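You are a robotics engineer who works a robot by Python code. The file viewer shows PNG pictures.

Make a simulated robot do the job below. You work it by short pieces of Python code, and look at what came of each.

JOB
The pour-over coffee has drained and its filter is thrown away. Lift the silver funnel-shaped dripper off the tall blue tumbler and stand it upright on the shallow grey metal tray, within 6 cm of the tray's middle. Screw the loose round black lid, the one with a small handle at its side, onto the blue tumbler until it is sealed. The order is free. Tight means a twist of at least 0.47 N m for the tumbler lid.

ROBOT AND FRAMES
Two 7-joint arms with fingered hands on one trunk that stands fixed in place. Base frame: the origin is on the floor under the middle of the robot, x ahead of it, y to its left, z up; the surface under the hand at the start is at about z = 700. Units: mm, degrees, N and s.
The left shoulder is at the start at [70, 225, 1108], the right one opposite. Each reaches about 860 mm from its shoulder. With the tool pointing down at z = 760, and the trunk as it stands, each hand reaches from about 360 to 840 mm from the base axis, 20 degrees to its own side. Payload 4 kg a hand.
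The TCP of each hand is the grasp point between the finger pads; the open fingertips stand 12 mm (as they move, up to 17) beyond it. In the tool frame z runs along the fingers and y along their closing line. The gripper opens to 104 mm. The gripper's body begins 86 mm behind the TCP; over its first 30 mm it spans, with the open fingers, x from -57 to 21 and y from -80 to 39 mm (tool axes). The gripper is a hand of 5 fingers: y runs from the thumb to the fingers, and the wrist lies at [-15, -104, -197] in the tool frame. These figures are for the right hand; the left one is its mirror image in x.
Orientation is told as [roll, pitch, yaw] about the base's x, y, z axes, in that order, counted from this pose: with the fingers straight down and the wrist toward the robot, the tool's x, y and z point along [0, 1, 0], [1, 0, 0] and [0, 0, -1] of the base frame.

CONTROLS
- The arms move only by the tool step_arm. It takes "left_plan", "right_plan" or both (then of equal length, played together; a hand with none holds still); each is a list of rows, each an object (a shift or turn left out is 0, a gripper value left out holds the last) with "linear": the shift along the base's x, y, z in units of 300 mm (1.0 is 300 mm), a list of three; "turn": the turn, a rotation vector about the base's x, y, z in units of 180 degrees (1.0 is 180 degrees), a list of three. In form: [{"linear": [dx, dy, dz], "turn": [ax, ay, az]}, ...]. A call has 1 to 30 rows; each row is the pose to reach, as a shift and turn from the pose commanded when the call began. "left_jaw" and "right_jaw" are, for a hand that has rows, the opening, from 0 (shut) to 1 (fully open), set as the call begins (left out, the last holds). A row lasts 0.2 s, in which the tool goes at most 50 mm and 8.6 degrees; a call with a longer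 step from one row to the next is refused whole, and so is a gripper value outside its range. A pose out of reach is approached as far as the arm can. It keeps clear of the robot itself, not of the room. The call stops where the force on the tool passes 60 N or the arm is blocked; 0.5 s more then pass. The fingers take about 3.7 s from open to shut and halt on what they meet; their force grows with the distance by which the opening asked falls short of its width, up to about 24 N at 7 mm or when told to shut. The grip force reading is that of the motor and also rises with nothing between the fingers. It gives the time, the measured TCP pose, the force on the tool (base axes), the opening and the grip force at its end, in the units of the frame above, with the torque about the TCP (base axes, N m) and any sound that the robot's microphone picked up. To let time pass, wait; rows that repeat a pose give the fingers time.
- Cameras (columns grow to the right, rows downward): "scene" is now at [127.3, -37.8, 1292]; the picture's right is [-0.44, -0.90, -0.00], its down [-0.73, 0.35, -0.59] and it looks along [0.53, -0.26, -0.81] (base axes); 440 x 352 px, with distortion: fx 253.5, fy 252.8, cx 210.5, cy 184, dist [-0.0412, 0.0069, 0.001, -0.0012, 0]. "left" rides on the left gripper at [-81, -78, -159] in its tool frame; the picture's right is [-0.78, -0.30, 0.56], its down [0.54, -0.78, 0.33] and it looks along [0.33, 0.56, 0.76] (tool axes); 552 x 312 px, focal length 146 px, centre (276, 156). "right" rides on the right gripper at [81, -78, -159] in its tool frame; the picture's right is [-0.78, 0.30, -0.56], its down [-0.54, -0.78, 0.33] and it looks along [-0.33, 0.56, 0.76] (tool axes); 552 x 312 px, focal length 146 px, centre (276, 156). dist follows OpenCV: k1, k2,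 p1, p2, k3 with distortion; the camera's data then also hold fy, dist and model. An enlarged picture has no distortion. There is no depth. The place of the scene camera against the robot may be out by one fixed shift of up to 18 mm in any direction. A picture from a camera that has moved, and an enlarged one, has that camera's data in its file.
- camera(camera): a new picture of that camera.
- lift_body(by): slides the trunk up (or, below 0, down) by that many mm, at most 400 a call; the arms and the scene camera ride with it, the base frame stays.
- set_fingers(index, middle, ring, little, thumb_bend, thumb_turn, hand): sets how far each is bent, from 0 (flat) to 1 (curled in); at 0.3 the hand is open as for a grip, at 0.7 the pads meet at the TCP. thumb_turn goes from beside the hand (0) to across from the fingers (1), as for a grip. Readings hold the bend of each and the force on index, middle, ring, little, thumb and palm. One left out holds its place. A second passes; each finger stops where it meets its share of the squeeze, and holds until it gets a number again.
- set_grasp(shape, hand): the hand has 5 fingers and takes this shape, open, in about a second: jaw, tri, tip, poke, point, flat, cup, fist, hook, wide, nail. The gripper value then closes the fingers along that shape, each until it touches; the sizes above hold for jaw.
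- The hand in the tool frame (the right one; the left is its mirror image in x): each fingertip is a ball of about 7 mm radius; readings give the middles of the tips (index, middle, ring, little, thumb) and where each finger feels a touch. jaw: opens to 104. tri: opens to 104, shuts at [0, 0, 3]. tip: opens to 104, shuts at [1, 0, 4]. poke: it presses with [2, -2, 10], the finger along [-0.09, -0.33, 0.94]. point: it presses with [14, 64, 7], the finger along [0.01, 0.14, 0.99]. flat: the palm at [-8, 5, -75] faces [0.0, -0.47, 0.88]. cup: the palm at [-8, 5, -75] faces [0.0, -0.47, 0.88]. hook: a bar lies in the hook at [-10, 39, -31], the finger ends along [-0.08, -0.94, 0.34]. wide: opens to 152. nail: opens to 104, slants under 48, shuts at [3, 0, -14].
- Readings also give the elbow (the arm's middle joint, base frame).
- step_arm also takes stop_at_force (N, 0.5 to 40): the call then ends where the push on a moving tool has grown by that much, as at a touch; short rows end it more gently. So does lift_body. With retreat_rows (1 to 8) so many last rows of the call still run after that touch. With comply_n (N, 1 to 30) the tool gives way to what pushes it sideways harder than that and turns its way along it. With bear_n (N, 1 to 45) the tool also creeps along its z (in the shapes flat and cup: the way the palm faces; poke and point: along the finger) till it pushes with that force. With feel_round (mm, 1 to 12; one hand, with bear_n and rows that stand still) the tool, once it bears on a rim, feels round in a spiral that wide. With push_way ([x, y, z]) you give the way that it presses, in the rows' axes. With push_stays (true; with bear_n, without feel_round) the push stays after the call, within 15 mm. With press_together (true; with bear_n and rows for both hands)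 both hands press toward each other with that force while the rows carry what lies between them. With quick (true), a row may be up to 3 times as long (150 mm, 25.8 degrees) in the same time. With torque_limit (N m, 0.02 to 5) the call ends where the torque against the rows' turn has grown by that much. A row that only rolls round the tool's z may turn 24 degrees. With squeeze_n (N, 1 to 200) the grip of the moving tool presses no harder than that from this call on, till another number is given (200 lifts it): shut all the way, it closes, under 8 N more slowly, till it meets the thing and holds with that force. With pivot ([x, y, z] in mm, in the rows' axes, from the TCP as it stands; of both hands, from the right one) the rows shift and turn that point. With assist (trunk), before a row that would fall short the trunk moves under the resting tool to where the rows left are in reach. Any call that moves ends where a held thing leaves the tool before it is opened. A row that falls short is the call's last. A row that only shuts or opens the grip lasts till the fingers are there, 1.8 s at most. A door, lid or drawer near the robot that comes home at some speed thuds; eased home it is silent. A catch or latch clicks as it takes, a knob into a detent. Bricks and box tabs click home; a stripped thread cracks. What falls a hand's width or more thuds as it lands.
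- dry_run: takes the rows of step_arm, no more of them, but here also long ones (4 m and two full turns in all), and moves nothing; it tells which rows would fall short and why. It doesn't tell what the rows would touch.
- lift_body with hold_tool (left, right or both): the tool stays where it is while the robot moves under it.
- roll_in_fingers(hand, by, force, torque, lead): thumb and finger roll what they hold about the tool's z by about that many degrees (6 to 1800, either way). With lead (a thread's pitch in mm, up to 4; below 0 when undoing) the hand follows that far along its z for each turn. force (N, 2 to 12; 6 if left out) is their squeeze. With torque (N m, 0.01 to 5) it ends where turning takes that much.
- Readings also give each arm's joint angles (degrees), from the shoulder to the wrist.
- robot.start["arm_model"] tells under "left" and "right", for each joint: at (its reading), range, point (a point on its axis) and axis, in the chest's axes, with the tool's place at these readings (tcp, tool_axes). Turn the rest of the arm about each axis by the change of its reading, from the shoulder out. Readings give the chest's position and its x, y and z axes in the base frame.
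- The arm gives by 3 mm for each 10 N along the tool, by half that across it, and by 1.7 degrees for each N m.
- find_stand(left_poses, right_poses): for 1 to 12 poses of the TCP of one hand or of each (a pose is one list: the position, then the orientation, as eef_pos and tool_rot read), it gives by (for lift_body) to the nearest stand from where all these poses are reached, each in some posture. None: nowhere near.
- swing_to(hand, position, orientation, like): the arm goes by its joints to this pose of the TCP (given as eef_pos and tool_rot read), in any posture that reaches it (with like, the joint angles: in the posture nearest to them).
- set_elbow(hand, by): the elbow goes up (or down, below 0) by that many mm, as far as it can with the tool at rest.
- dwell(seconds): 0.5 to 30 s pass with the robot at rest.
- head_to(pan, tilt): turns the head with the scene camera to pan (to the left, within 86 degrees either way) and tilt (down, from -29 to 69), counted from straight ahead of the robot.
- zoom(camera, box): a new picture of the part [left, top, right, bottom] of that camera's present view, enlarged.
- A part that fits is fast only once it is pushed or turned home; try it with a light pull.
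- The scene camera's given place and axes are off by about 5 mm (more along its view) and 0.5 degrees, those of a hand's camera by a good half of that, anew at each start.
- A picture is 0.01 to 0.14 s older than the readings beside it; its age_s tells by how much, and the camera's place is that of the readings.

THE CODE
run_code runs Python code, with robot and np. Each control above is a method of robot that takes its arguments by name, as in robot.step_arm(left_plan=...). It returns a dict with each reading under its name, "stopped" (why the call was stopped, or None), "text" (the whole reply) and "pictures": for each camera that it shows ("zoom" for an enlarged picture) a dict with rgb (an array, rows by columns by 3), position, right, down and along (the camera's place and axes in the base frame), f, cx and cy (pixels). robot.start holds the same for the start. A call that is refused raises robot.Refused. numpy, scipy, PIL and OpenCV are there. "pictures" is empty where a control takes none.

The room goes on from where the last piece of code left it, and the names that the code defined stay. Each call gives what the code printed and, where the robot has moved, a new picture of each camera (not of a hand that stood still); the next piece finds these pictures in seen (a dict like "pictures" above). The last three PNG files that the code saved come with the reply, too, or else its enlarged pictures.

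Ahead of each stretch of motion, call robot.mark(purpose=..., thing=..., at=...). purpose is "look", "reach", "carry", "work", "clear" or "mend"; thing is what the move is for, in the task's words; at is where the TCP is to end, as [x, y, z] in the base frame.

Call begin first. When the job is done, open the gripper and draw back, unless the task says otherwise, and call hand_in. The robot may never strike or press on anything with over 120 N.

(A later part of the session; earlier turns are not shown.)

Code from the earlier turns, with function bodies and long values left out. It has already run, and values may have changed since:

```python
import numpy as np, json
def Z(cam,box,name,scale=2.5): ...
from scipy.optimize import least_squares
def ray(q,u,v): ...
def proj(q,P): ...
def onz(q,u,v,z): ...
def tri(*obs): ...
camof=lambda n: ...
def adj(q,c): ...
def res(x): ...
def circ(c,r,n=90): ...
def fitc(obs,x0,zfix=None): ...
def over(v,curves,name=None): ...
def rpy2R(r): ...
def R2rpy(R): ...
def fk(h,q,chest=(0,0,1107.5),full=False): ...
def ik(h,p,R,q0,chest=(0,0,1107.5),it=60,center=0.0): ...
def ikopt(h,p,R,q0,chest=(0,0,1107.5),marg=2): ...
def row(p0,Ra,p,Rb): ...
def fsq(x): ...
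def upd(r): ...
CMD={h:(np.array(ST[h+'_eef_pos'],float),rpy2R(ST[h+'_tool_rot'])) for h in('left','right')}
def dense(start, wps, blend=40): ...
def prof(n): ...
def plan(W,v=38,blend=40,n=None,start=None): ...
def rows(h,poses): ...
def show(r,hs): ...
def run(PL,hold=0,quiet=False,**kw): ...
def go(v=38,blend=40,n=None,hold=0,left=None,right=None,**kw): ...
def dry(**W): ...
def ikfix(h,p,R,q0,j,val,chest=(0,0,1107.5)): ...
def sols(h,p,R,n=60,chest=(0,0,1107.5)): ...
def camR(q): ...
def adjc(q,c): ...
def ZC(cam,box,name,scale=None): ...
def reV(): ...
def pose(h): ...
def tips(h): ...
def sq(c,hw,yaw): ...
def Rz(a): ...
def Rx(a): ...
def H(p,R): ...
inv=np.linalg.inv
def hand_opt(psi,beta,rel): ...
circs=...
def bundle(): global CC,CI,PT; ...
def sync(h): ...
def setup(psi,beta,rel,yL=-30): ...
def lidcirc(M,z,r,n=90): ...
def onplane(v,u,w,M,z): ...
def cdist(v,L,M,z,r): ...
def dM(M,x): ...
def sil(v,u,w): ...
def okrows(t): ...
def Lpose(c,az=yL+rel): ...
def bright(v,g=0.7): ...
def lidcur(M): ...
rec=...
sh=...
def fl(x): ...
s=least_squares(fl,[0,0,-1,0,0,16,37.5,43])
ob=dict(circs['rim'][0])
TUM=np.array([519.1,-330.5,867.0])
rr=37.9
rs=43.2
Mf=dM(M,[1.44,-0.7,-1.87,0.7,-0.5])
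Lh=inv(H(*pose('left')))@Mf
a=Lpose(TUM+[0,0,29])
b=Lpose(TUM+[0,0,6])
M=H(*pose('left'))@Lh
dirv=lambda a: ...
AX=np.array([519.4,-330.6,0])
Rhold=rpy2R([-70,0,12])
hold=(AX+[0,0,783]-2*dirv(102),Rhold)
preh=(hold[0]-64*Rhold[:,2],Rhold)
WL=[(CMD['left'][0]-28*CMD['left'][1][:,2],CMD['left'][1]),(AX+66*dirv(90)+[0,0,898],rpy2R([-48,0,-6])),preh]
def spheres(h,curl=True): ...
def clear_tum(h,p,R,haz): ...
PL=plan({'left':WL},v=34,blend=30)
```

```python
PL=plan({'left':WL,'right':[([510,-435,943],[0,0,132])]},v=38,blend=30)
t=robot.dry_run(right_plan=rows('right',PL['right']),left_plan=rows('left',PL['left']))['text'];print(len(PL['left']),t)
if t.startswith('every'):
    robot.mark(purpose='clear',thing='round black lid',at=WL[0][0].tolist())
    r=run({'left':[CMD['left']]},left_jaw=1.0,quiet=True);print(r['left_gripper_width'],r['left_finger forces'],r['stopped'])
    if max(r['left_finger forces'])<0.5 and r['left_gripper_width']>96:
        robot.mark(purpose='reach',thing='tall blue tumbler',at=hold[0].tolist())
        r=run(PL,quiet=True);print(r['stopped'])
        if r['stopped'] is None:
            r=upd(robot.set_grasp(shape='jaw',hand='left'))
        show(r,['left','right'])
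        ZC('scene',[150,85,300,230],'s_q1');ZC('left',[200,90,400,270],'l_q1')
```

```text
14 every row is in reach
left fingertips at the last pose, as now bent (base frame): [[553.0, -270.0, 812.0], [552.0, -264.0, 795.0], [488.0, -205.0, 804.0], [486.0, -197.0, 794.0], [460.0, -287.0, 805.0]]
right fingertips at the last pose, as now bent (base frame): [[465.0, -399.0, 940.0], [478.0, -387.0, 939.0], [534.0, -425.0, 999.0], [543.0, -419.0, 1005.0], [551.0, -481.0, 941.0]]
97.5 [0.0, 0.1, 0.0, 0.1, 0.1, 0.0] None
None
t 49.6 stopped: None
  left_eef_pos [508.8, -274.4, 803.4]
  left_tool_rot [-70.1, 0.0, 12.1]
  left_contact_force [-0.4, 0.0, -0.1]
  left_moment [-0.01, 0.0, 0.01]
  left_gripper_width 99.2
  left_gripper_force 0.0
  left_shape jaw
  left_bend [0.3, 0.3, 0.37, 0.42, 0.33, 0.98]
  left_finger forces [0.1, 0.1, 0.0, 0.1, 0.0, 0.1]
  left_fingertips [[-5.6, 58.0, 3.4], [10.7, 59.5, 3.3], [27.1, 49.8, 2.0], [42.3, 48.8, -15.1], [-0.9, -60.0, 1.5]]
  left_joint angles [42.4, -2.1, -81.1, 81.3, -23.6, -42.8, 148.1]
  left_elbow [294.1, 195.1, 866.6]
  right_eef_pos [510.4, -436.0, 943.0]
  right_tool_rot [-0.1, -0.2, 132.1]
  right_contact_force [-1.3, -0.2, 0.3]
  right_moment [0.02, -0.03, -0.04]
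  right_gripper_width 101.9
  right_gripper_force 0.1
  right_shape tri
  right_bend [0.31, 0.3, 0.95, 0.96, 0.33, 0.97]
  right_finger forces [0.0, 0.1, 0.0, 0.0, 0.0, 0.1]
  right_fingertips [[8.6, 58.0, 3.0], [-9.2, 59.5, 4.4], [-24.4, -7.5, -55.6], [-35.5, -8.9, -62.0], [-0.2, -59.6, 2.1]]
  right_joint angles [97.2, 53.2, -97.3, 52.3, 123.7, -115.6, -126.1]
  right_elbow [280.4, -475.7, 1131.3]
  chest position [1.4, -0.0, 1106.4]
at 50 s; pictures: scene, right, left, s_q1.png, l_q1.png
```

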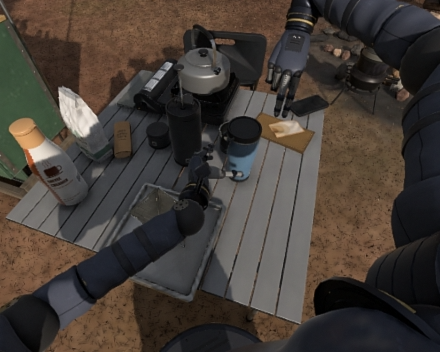

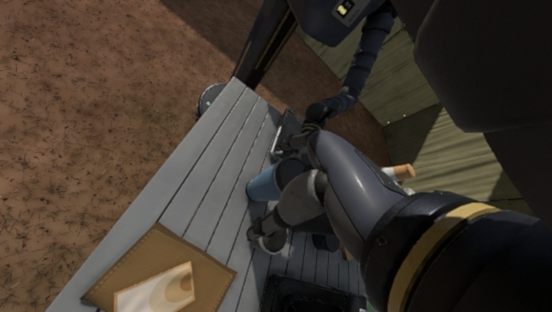

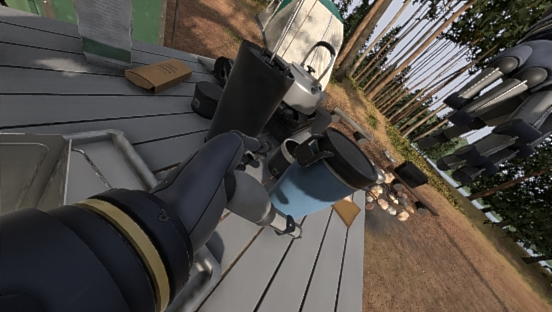

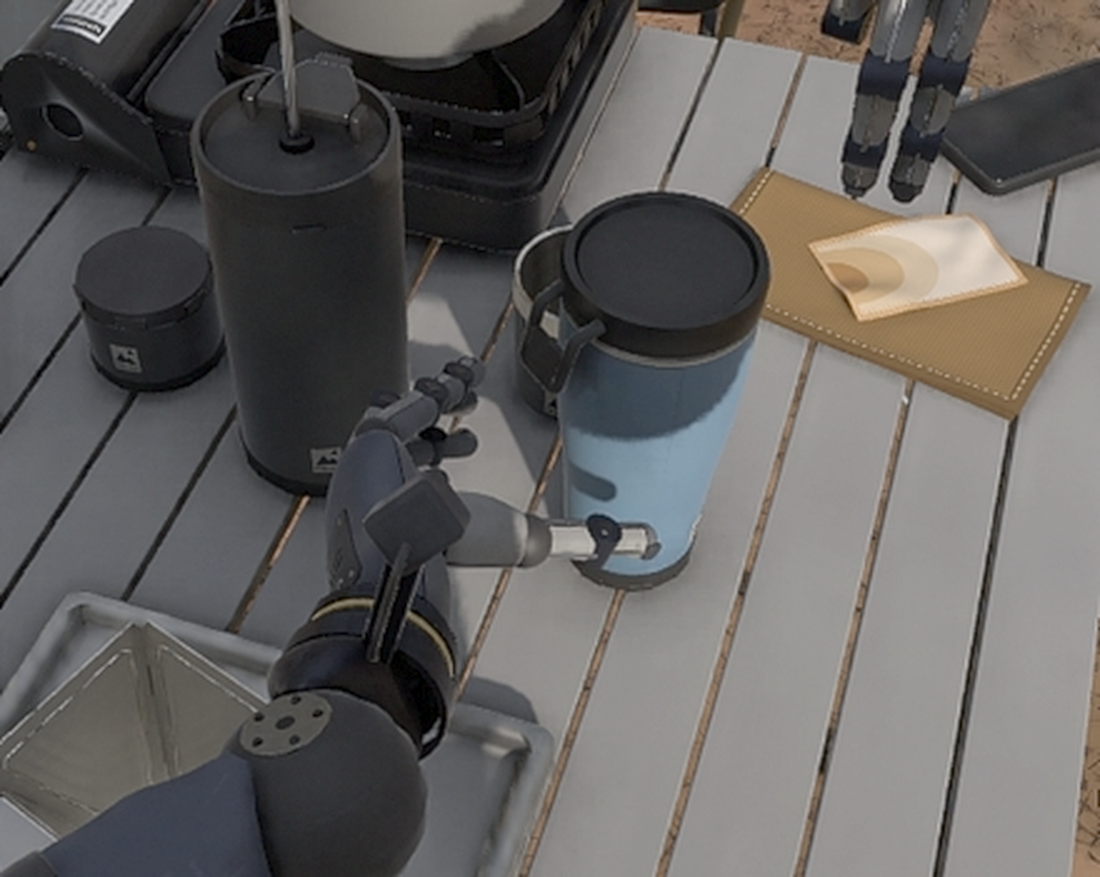

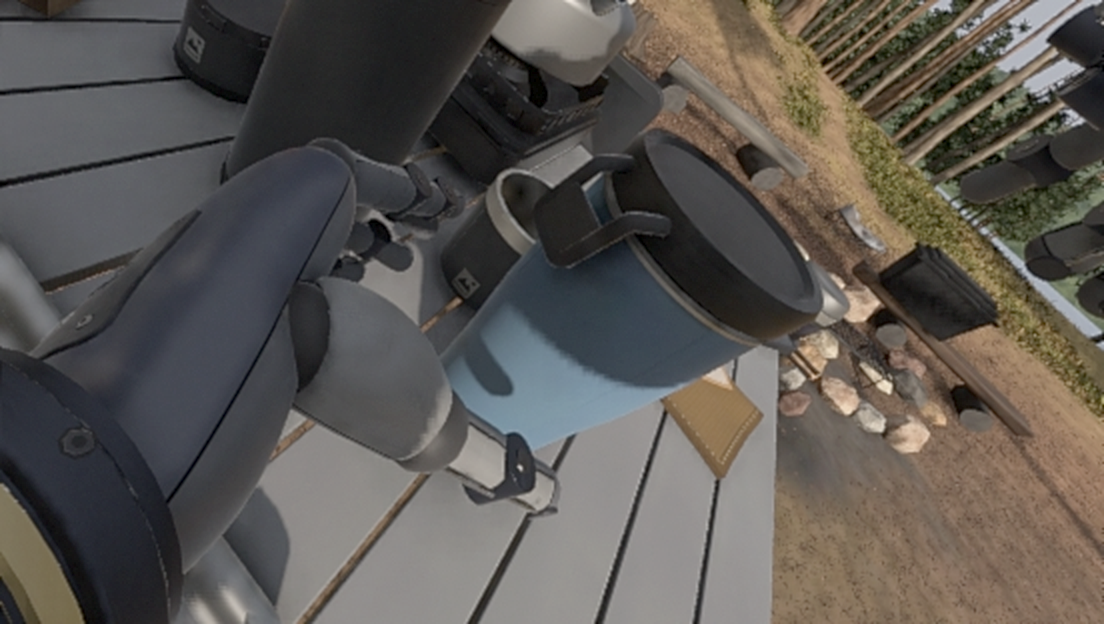

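```python
sync('left');sync('right')
for Y0 in(195,185,175,160):
    g=AX+[0,0,880.5]
    PL=plan({'left':[hold],'right':[(AX+[0,0,922],[0,0,Y0-8]),(g,[0,0,Y0])]},v=36,blend=22)
    ys=list(np.linspace(Y0,-105,16)[1:])
    t=robot.dry_run(right_plan=rows('right',PL['right']+[(g,rpy2R([0,0,y])) for y in ys]),left_plan=rows('left',PL['left']+[hold]*len(ys)))['text'];print(Y0,len(PL['left']),okrows(t))
    if t.startswith('every'):break
print([clear_tum('right',p,R,97) for p,R in PL['right']])
if t.startswith('every') and min(min(clear_tum('right',p,R,97)) for p,R in PL['right'])>4:
    robot.mark(purpose='reach',thing='tall blue tumbler and its lid',at=g.tolist())
    r=run(PL,hold=2)
    ZC('scene',[190,70,300,190],'s_q2');ZC('left',[240,60,460,240],'l_q2')
```

```text
195 13 right hand would fall short: row 26, 27, 28 (row 26: joint 6, 7 at its end (1 is at the shoulder); short by 1.0 mm and 90.0 degrees; another posture of the arm reaches the last pose; with assist the r
185 11 right hand would fall short: row 24, 25, 26 (row 24: joint 6, 7 at its end (1 is at the shoulder); short by 1.0 mm and 88.0 degrees; another posture of the arm reaches the last pose; with assist the r
175 10 right hand would fall short: row 22, 23, 24, 25 (row 22: joint 6, 7 at its end (1 is at the shoulder); short by 2.0 mm and 105.0 degrees; another posture of the arm reaches the last pose; with assist 
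160 7 right hand would fall short: row 19, 20, 21, 22 (row 19: joint 6, 7 at its end (1 is at the shoulder); short by 1.0 mm and 102.0 degrees; another posture of the arm reaches the last pose; with assist 
[(49, 103), (42, 87), (35, 65), (29, 47), (17, 33), (9, 27), (6, 27)]
at 50 s; pictures: scene
```

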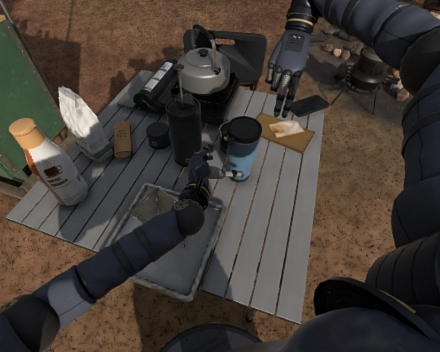

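```python
Y0=195
PL=plan({'left':[hold],'right':[(AX+[0,0,922],[0,0,Y0-8]),(g,[0,0,Y0])]},v=36,blend=22)
t=robot.dry_run(right_plan=rows('right',PL['right']),left_plan=rows('left',PL['left']))['text'];print(okrows(t))
cl=[clear_tum('right',p,R,97) for p,R in PL['right']];print(cl)
if t.startswith('every') and min(map(min,cl))>4:
    robot.mark(purpose='reach',thing='tall blue tumbler and its lid',at=g.tolist())
    r=run(PL,hold=2)
    ZC('scene',[190,70,300,190],'s_q2');ZC('left',[240,60,460,240],'l_q2')
```

```text
every row is in reach
[(51, 108), (49, 104), (46, 98), (44, 92), (41, 87), (39, 82), (37, 78), (34, 73), (32, 69), (30, 64), (17, 57), (9, 41), (6, 34)]
t 52.7 stopped: None
  left_eef_pos [518.0, -332.2, 783.1]
  left_tool_rot [-70.1, 0.0, 12.1]
  left_contact_force [-0.4, 0.3, 0.0]
  left_mean force [-0.17, 0.01, 0.29]
  left_moment [0.01, -0.03, -0.04]
  left_gripper_width 99.2
  left_gripper_force 0.1
  left_shape jaw
  left_bend [0.3, 0.3, 0.3, 0.3, 0.33, 0.97]
  left_finger forces [0.1, 0.1, 0.1, 0.0, 0.0, 0.1]
  left_fingertips [[-5.6, 58.0, 3.4], [10.7, 59.5, 3.3], [28.8, 59.0, 0.5], [42.7, 56.2, -19.3], [-0.9, -60.0, 1.5]]
  left_joint angles [43.9, -13.6, -83.3, 63.2, -28.8, -38.0, 155.9]
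  left_elbow [289.2, 125.8, 879.4]
  right_eef_pos [519.2, -328.9, 881.0]
  right_tool_rot [0.1, 0.2, -165.0]
  right_contact_force [0.1, 0.2, -0.5]
  right_mean force [-0.25, 0.03, -0.13]
  right_moment [0.01, 0.02, -0.01]
  right_gripper_width 101.9
  right_gripper_force 0.0
  right_shape tri
  right_bend [0.31, 0.3, 0.95, 0.96, 0.33, 0.97]
  right_finger forces [0.0, 0.0, 0.0, 0.0, 0.1, 0.0]
  right_fingertips [[8.6, 58.0, 3.0], [-9.2, 59.5, 4.4], [-24.4, -7.5, -55.6], [-35.5, -8.9, -62.0], [-0.2, -59.6, 2.1]]
  right_joint angles [100.6, 37.5, -115.0, 68.9, 113.0, -112.1, -166.6]
  right_elbow [342.6, -411.4, 1150.7]
  left joints allow a turn about the tool's z of [20.0, 0.0]
  right joints allow a turn about the tool's z of [330.0, -10.0]
  chest position [0.9, -0.1, 1106.6]
at 53 s; pictures: scene, right, left, s_q2.png, l_q2.png
```

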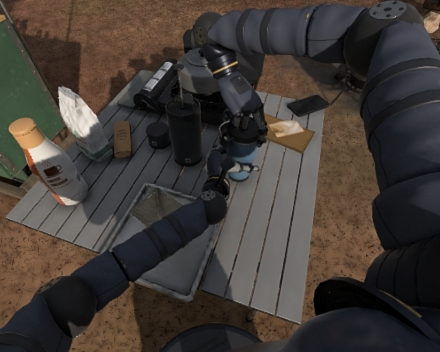

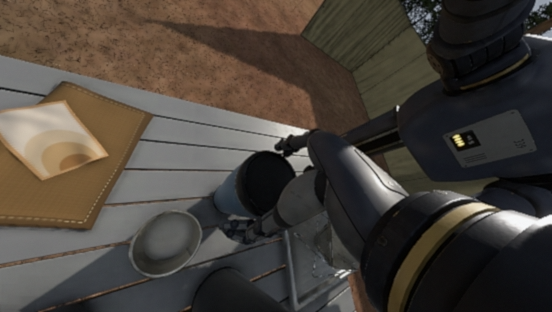

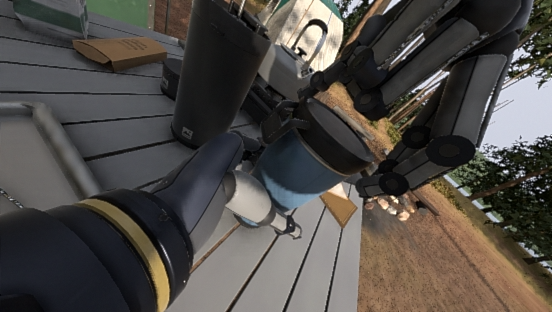

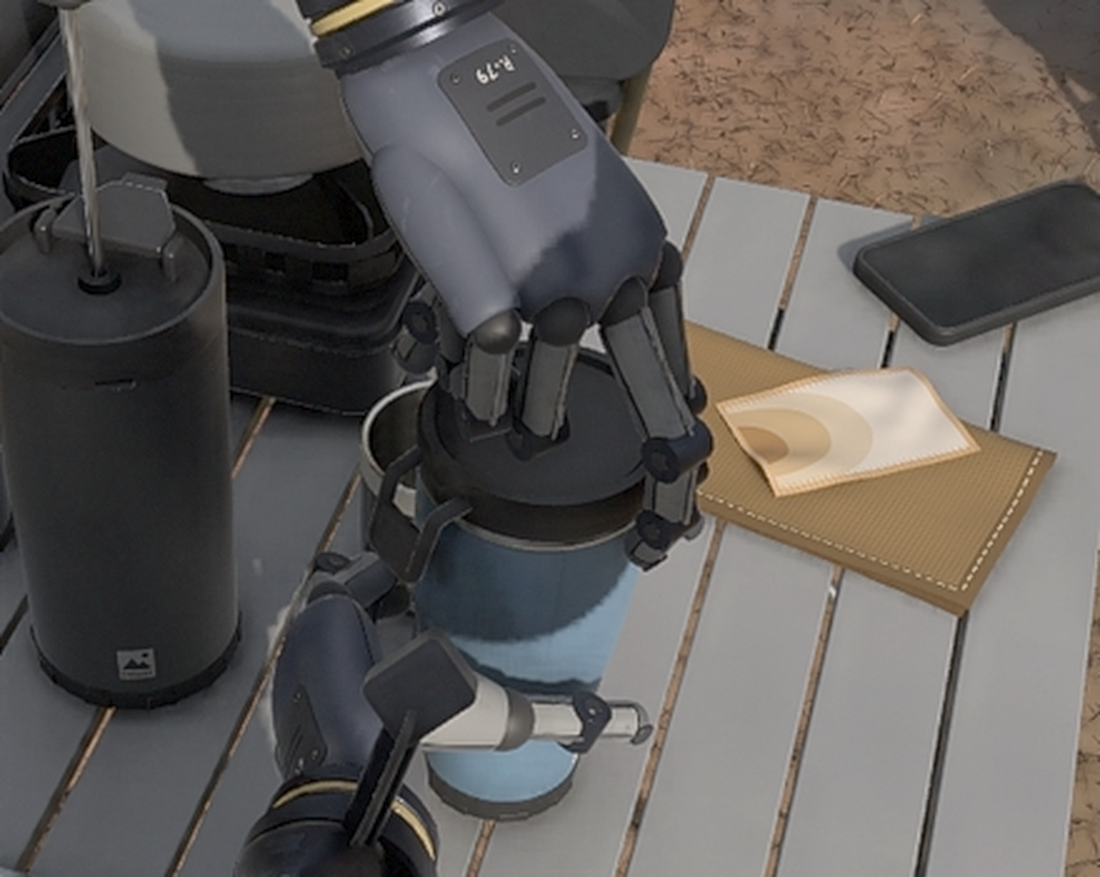

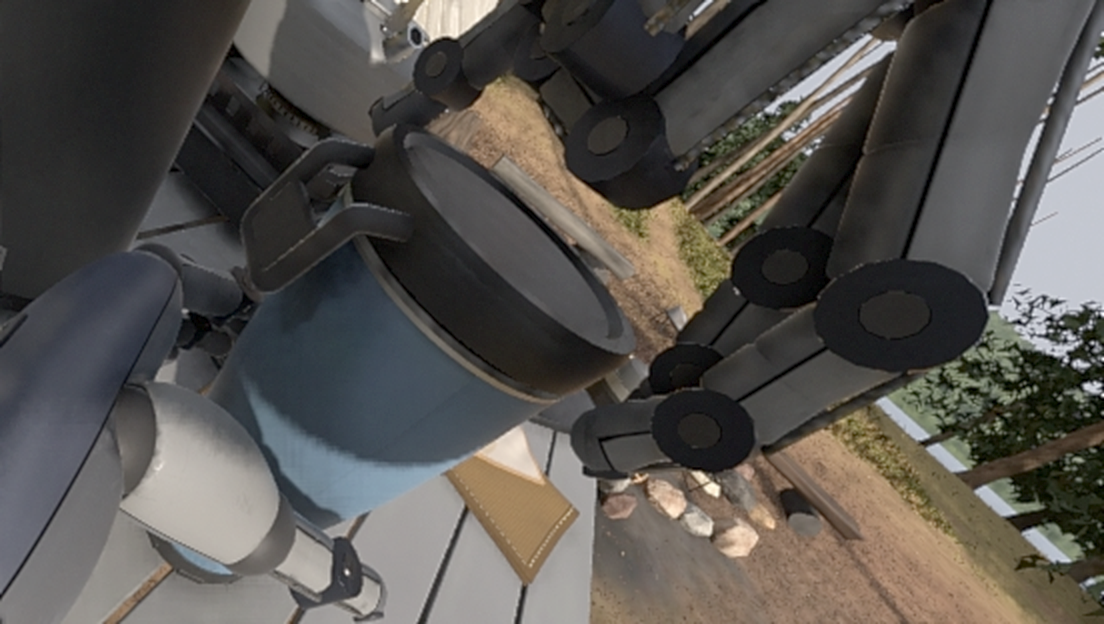

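```python
ZC('right',[205,130,325,250],'r_q2')
sync('left');sync('right')
robot.mark(purpose='reach',thing='tall blue tumbler',at=hold[0].tolist())
r=run({'left':[(hold[0],CMD['left'][1])]},left_jaw=0.0,squeeze_n=20)
ZC('right',[205,130,325,250],'r_q3');ZC('scene',[190,70,300,190],'s_q3');ZC('left',[255,85,385,195],'l_q3')
Ml=H(AX+[0,0,877.6],Rz(97))
for v in('r_q3','s_q3','l_q3'):
    bright(v,0.8);over(v,[lidcirc(Ml,8,rr),lidcirc(Ml,-8,rs),circ(AX+[0,0,699.5],32.7)])
```

```text
t 53.4 stopped: None
  left_eef_pos [518.6, -331.0, 782.0]
  left_tool_rot [-70.1, 0.1, 12.1]
  left_contact_force [0.1, 0.1, -0.5]
  left_moment [0.01, -0.03, 0.02]
  left_gripper_width 82.0
  left_gripper_force 0.0
  left_shape jaw
  left_bend [0.37, 0.36, 0.36, 0.36, 0.42, 0.98]
  left_finger forces [0.1, 0.0, 0.0, 0.0, 0.0, 0.1]
  left_fingertips [[-5.7, 50.5, 4.0], [10.6, 50.9, 3.8], [26.8, 52.4, 0.4], [43.2, 51.6, -16.7], [0.4, -47.1, 3.3]]
  left_joint angles [43.9, -13.7, -83.3, 62.8, -28.9, -37.7, 155.9]
  left_elbow [291.1, 128.1, 881.4]
  left joints allow a turn about the tool's z of [20.0, 0.0]
  chest position [1.0, 0.1, 1106.6]
at 54 s; pictures: scene, left, o_r_q3.png, o_s_q3.png, o_l_q3.png
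```

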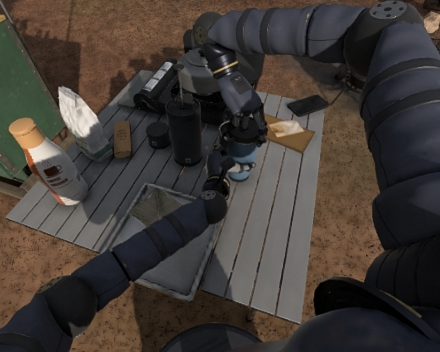

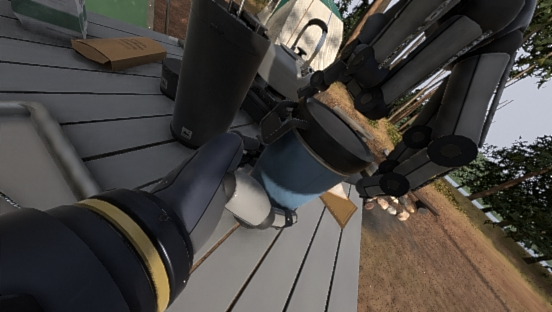

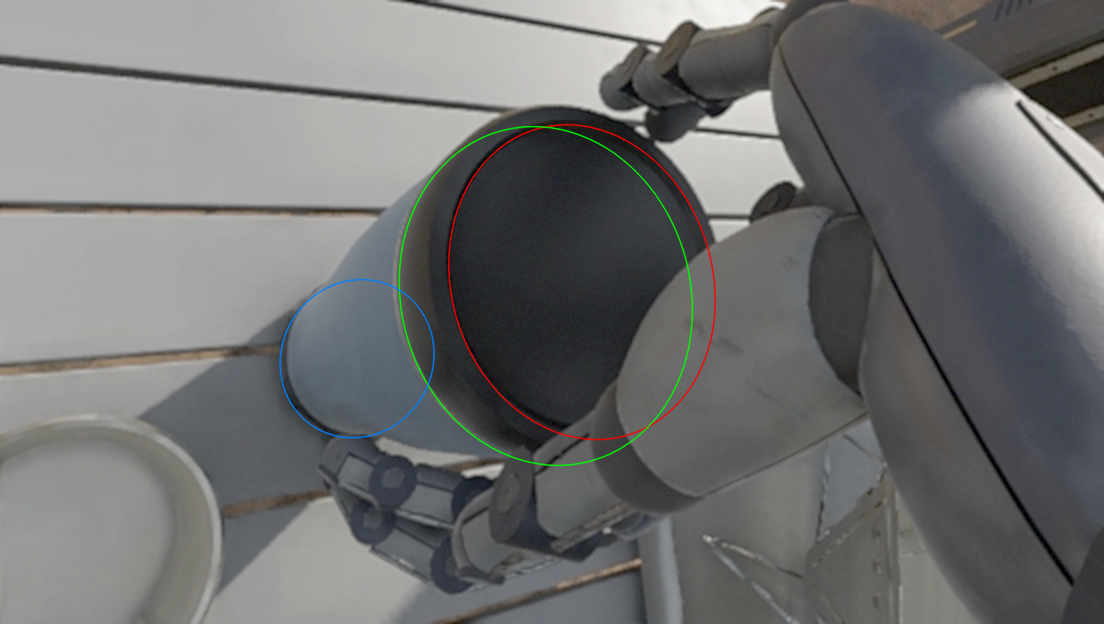

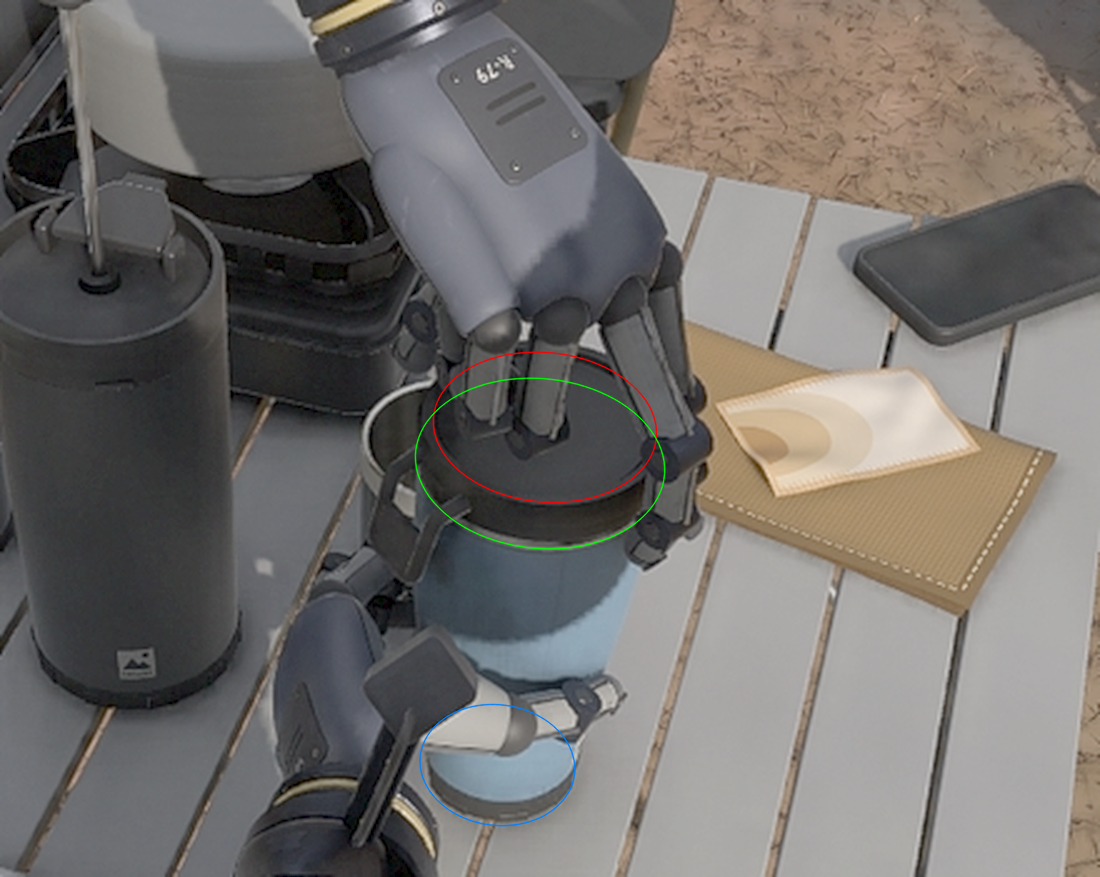

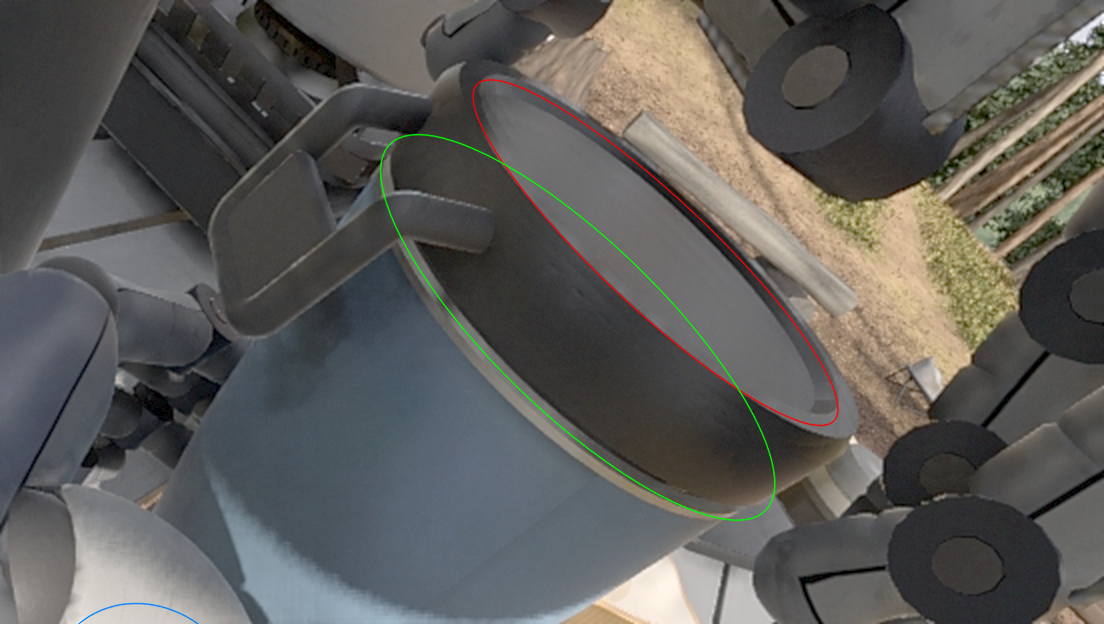

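```python
robot.mark(purpose='reach',thing='round black lid',at=g.tolist())
r=run({'right':[CMD['right']]},right_jaw=0.0,squeeze_n=22,quiet=True);show(r,['left','right'])
ZC('right',[205,130,325,250],'r_q4');ZC('scene',[190,70,300,190],'s_q4');ZC('left',[255,85,385,195],'l_q4')
for v in('r_q4','s_q4','l_q4'):
    bright(v,0.8);over(v,[lidcirc(Ml,8,rr),circ(AX+[0,0,699.5],32.7)])
def turnrows(total,step):
    n=int(np.ceil(total/step));return [{'turn':[0,0,-a/180]} for a in np.linspace(0,total,n+1)[1:]]
for tot,st in((300,10),(280,10),(240,8),(300,15)):
    try: print(tot,st,okrows(robot.dry_run(right_plan=turnrows(tot,st))['text']))
    except Exception as e: print(e)
```

```text
t 55.3 stopped: None
  left_eef_pos [519.0, -330.9, 782.2]
  left_tool_rot [-70.0, 0.0, 12.1]
  left_contact_force [-1.2, -0.3, -0.3]
  left_mean force [-0.87, -0.87, 0.12]
  left_moment [0.02, -0.03, 0.01]
  left_gripper_width 67.8
  left_gripper_force 19.9
  left_shape jaw
  left_bend [0.41, 0.42, 0.43, 0.46, 0.48, 0.99]
  left_finger forces [10.2, 5.3, 2.8, 0.0, 19.9, 0.0]
  left_fingertips [[-5.7, 44.7, 3.5], [11.4, 43.7, 4.0], [28.1, 41.8, 0.8], [41.9, 37.8, -11.3], [-0.5, -40.8, 3.3]]
  left_touch [[-6.6, 40.3, 4.0], [10.1, 38.7, 4.3], [27.4, 37.1, -0.6], None, [-0.5, -36.6, 1.6]]
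  left_joint angles [44.0, -13.7, -83.3, 62.9, -28.8, -37.8, 155.8]
  left_elbow [291.1, 128.1, 881.4]
  right_eef_pos [521.3, -330.1, 881.2]
  right_tool_rot [0.1, 0.3, -165.1]
  right_contact_force [1.0, 0.5, 0.7]
  right_mean force [0.56, 0.49, -0.07]
  right_moment [0.04, -0.05, 0.01]
  right_gripper_width 76.9
  right_gripper_force 21.9
  right_shape tri
  right_bend [0.39, 0.4, 0.99, 1.0, 0.42, 0.99]
  right_finger forces [11.7, 10.2, 0.0, 0.0, 23.7, 0.1]
  right_fingertips [[9.0, 47.2, 4.1], [-8.6, 45.9, 3.9], [-25.0, -6.9, -61.0], [-34.4, -7.6, -66.9], [-0.6, -48.2, 3.5]]
  right_touch [[8.0, 43.9, 3.5], [-8.1, 41.8, 3.7], None, None, [-0.1, -43.2, 1.0]]
  right_joint angles [100.6, 37.4, -115.0, 68.8, 113.0, -112.0, -166.5]
  right_elbow [342.6, -411.4, 1150.7]
  right joints allow a turn about the tool's z of [330.0, -10.0]
  chest position [1.2, -0.1, 1106.6]
300 10 every row is in reach
280 10 every row is in reach
240 8 every row is in reach
300 15 every row is in reach
at 55 s; pictures: scene, right, left, o_r_q4.png, o_s_q4.png, o_l_q4.png
```

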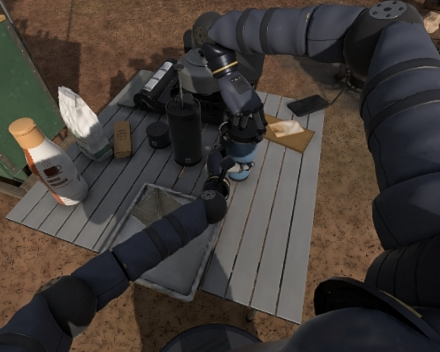

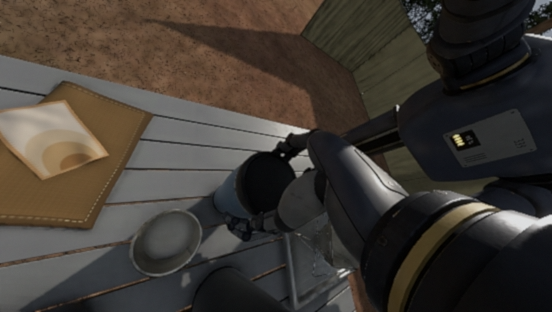

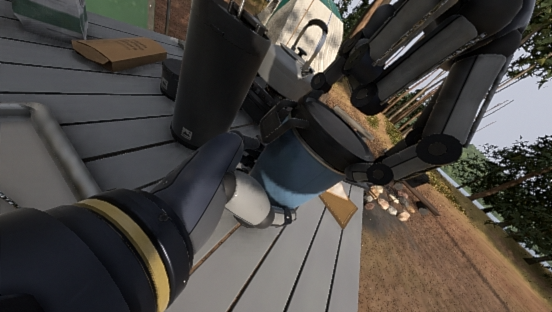

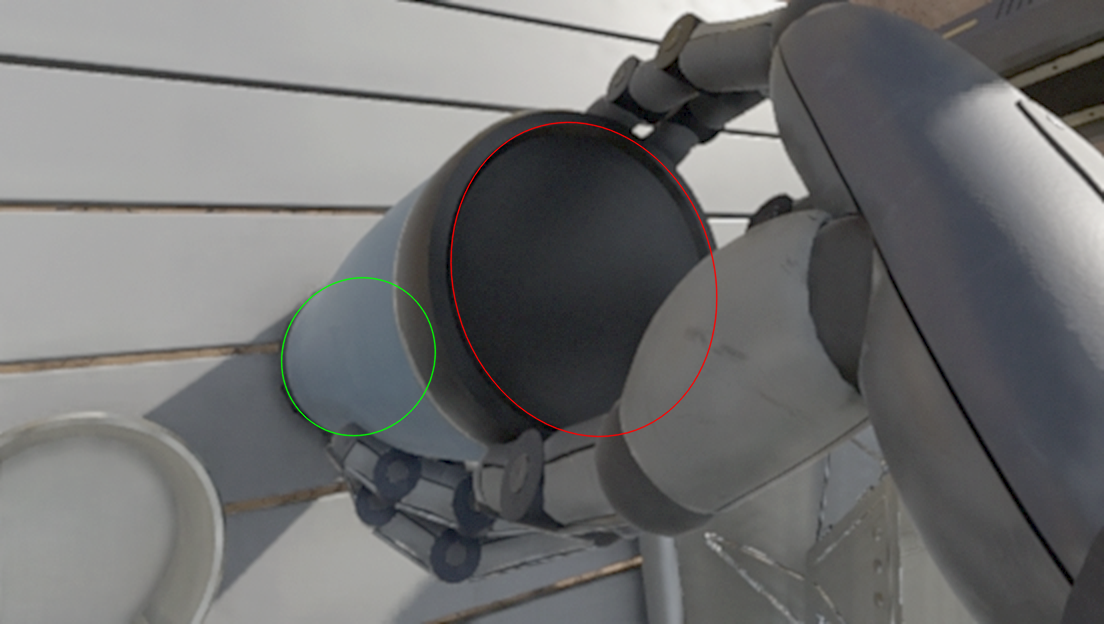

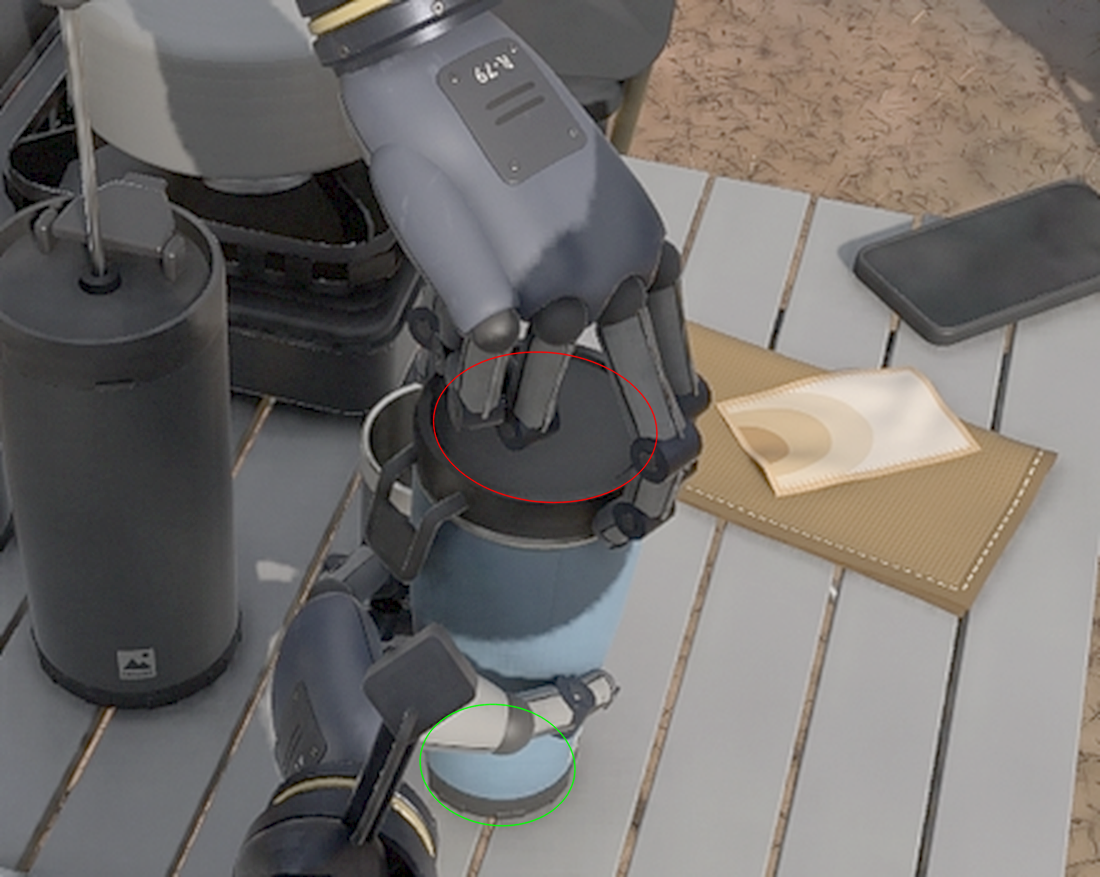

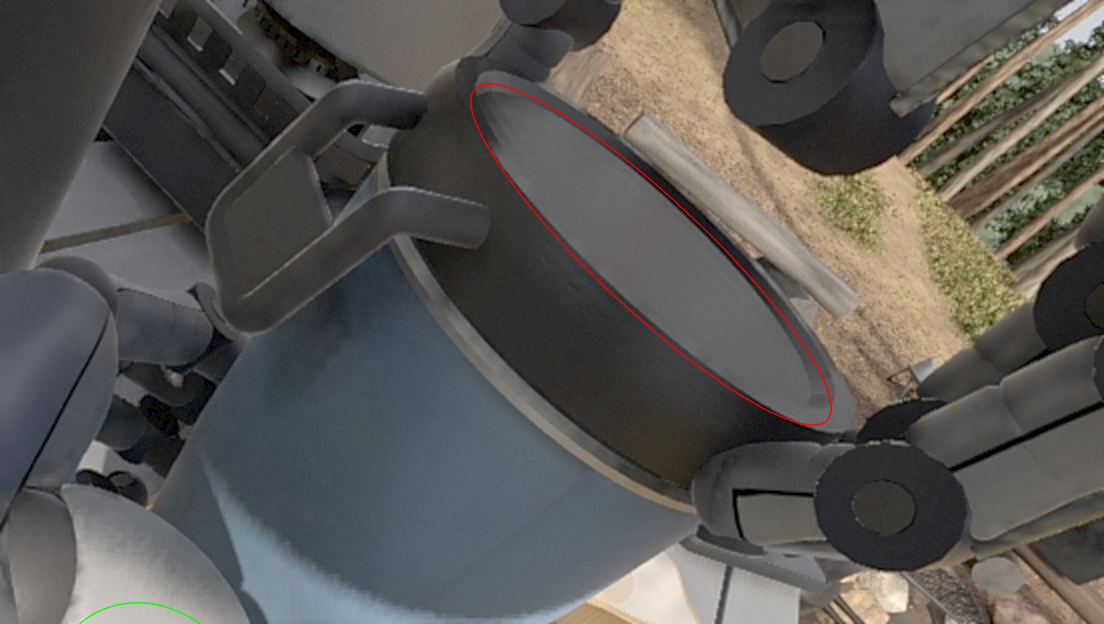

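```python
robot.mark(purpose='work',thing='round black lid',at=[520,-330.4,878])
r=upd(robot.step_arm(right_plan=turnrows(300,10),bear_n=5,torque_limit=0.3));show(r,['left','right']);sync('right')
ZC('scene',[190,70,300,190],'s_q5');ZC('left',[255,85,385,195],'l_q5')
```

```text
t 61.2 stopped: stopped in row 28 (right hand): the torque grew by the amount asked; the commanded pose is now the measured one
  left_eef_pos [518.5, -330.6, 782.0]
  left_tool_rot [-69.8, -0.3, 11.2]
  left_contact_force [1.4, 1.6, 0.1]
  left_moment [0.03, -0.1, -0.03]
  left_gripper_width 66.5
  left_gripper_force 19.9
  left_shape jaw
  left_bend [0.41, 0.42, 0.43, 0.45, 0.49, 0.99]
  left_finger forces [11.2, 5.9, 3.6, 0.0, 18.0, 0.0]
  left_fingertips [[-5.7, 44.7, 3.5], [11.4, 43.7, 4.0], [28.1, 41.8, 0.8], [43.3, 39.9, -11.6], [-0.5, -40.8, 3.3]]
  left_touch [[-6.3, 40.5, 4.1], [11.5, 38.8, 4.6], [27.0, 37.1, 0.4], None, [-0.3, -36.1, 2.1]]
  left_joint angles [44.3, -13.2, -83.3, 62.9, -28.4, -36.7, 155.6]
  left_elbow [294.2, 130.6, 880.1]
  right_eef_pos [518.5, -332.5, 877.6]
  right_tool_rot [0.4, 0.2, -61.3]
  right_contact_force [-2.4, -2.2, 3.1]
  right_moment [-0.05, -0.02, 0.05]
  right_gripper_width 76.6
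  right_gripper_force 22.0
  right_shape tri
  right_bend [0.39, 0.4, 1.0, 1.0, 0.44, 0.97]
  right_finger forces [11.7, 10.7, 0.0, 0.1, 21.4, 0.1]
  right_fingertips [[9.0, 47.2, 4.1], [-8.6, 45.9, 3.9], [-25.1, -5.3, -65.1], [-37.0, -5.9, -70.9], [3.6, -47.0, 4.0]]
  right_touch [[7.6, 43.3, 3.6], [-7.1, 42.5, 3.7], None, None, [3.3, -43.4, 1.3]]
  right_joint angles [93.6, 56.9, -100.1, 112.8, 56.2, -99.6, 116.5]
  right_elbow [266.4, -493.2, 1114.9]
  right joints allow a turn about the tool's z of [70.0, -260.0]
  chest position [-1.4, -1.2, 1106.3]
  stopped in row 28 (right hand) the torque grew by the amount asked; the commanded pose is now the measured one
at 61 s; pictures: scene, right, s_q5.png, l_q5.png
```

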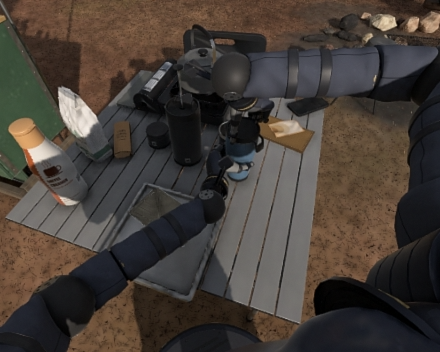

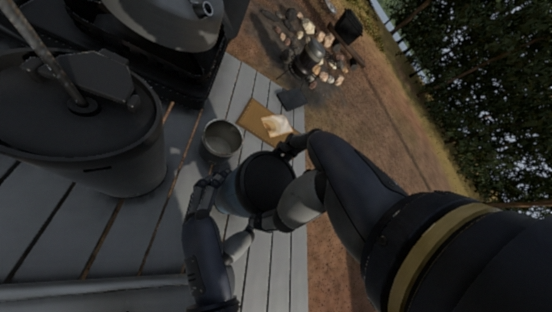

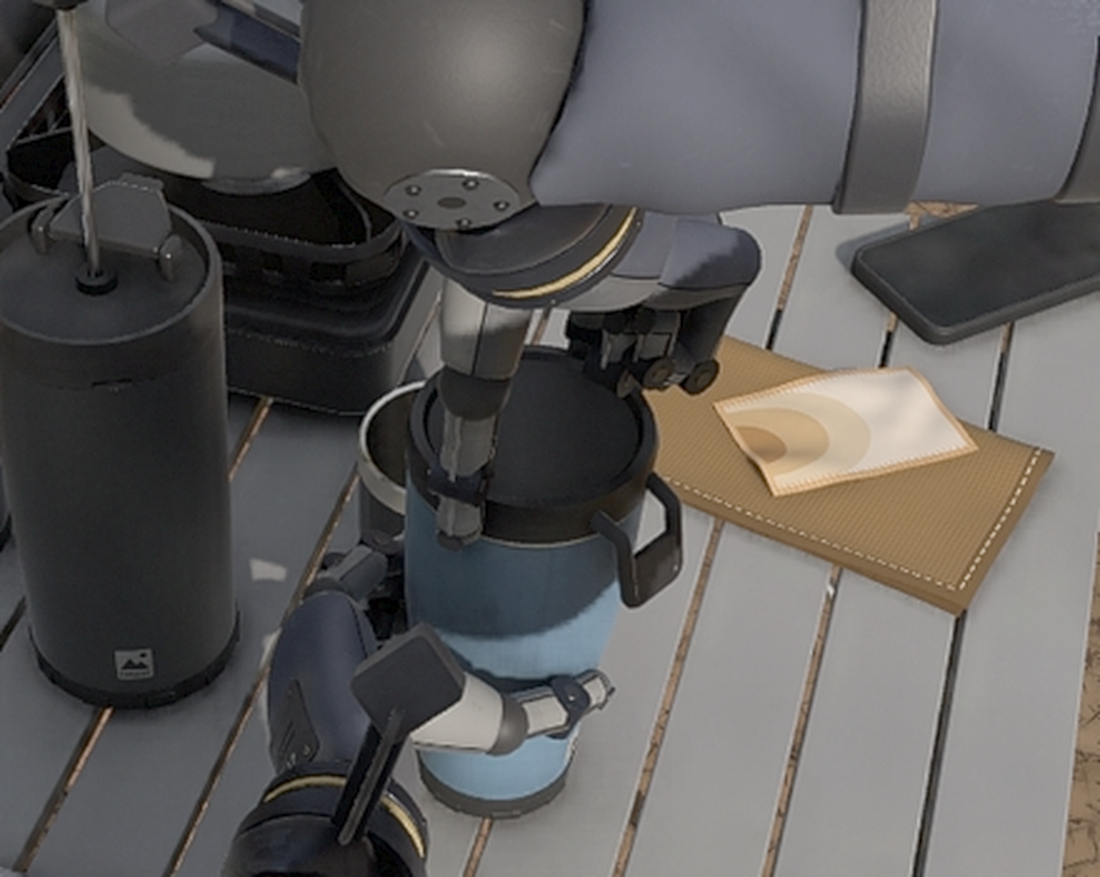

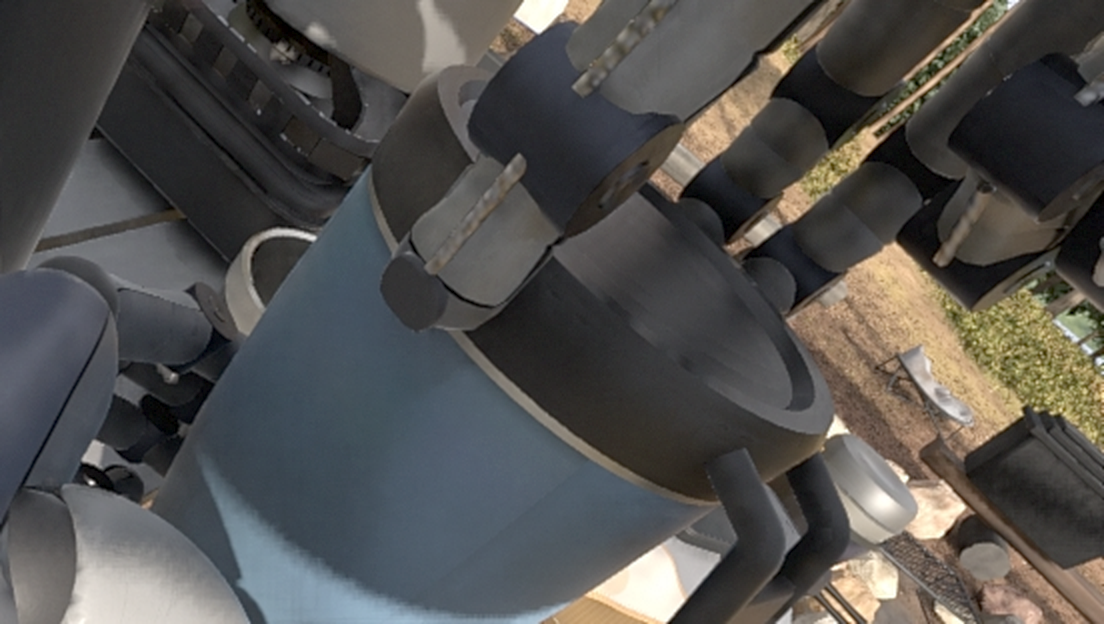

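```python
robot.mark(purpose='work',thing='round black lid',at=[519,-331.5,877.5])
r=upd(robot.step_arm(right_plan=turnrows(36,1.5),bear_n=4,torque_limit=0.66));show(r,['left','right']);sync('right')
print(r['text'][:400])
ZC('scene',[190,70,300,190],'s_q6');ZC('left',[255,85,385,195],'l_q6')
```

```text
t 64.6 stopped: stopped in row 9 (right hand): the torque grew by the amount asked; the commanded pose is now the measured one
  left_eef_pos [518.3, -331.8, 782.9]
  left_tool_rot [-70.0, 0.0, 9.3]
  left_contact_force [1.5, 0.6, -0.2]
  left_moment [-0.01, -0.01, -0.57]
  left_gripper_width 65.9
  left_gripper_force 20.4
  left_shape jaw
  left_bend [0.41, 0.42, 0.43, 0.45, 0.49, 1.0]
  left_finger forces [10.9, 5.9, 3.5, 0.0, 19.1, 0.0]
  left_fingertips [[-5.7, 44.7, 3.5], [11.4, 43.7, 4.0], [27.2, 42.4, 0.5], [43.3, 39.9, -11.6], [1.2, -41.2, 2.7]]
  left_touch [[-5.8, 41.2, 4.3], [11.2, 38.3, 3.5], [26.7, 38.0, 0.9], None, [-0.2, -35.5, 2.8]]
  left_joint angles [44.9, -12.5, -83.6, 63.2, -27.2, -34.5, 155.0]
  left_elbow [294.6, 133.0, 882.5]
  right_eef_pos [519.5, -330.0, 878.3]
  right_tool_rot [0.4, 0.2, -70.9]
  right_contact_force [-0.8, -0.5, 1.6]
  right_moment [0.03, 0.01, 0.62]
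  right_gripper_width 75.8
  right_gripper_force 22.0
  right_shape tri
  right_bend [0.39, 0.4, 1.0, 1.0, 0.44, 0.98]
  right_finger forces [12.6, 8.6, 0.0, 0.1, 22.3, 0.0]
  right_fingertips [[8.3, 47.1, 4.2], [-9.1, 46.0, 4.0], [-25.1, -5.3, -65.1], [-37.0, -5.9, -70.9], [1.4, -47.5, 2.4]]
  right_touch [[8.0, 43.0, 4.0], [-8.0, 42.1, 3.9], None, None, [1.2, -43.0, 0.7]]
  right_joint angles [92.3, 54.1, -98.5, 109.9, 59.0, -105.0, 124.6]
  right_elbow [278.7, -480.8, 1112.8]
  right joints allow a turn about the tool's z of [60.0, -270.0]
  chest position [0.5, 0.6, 1106.3]
  stopped in row 9 (right hand) the torque grew by the amount asked; the commanded pose is now the measured one
clock: 64.6
left_eef_pos: [518.3, -331.8, 782.9]
left_tool_rot: [-70.0, 0.0, 9.3]
left_contact_force: [1.5, 0.6, -0.2]
left_moment: [-0.01, -0.01, -0.57]
left_gripper_width: 65.9
left_gripper_force: 20.4
left_shape: jaw
left_bend: [0.41, 0.42, 0.43, 0.45, 0.49, 1.0]
left_finger forces: [10.9, 5.9, 3.5, 0.0, 19.1, 0.0]
left_fingertips: [[-5.7, 44.7, 3.5], [11.4, 43.7, 4.0], [27.2, 42.4, 0.5], [43.3
at 65 s; pictures: scene, right, s_q6.png, l_q6.png
```

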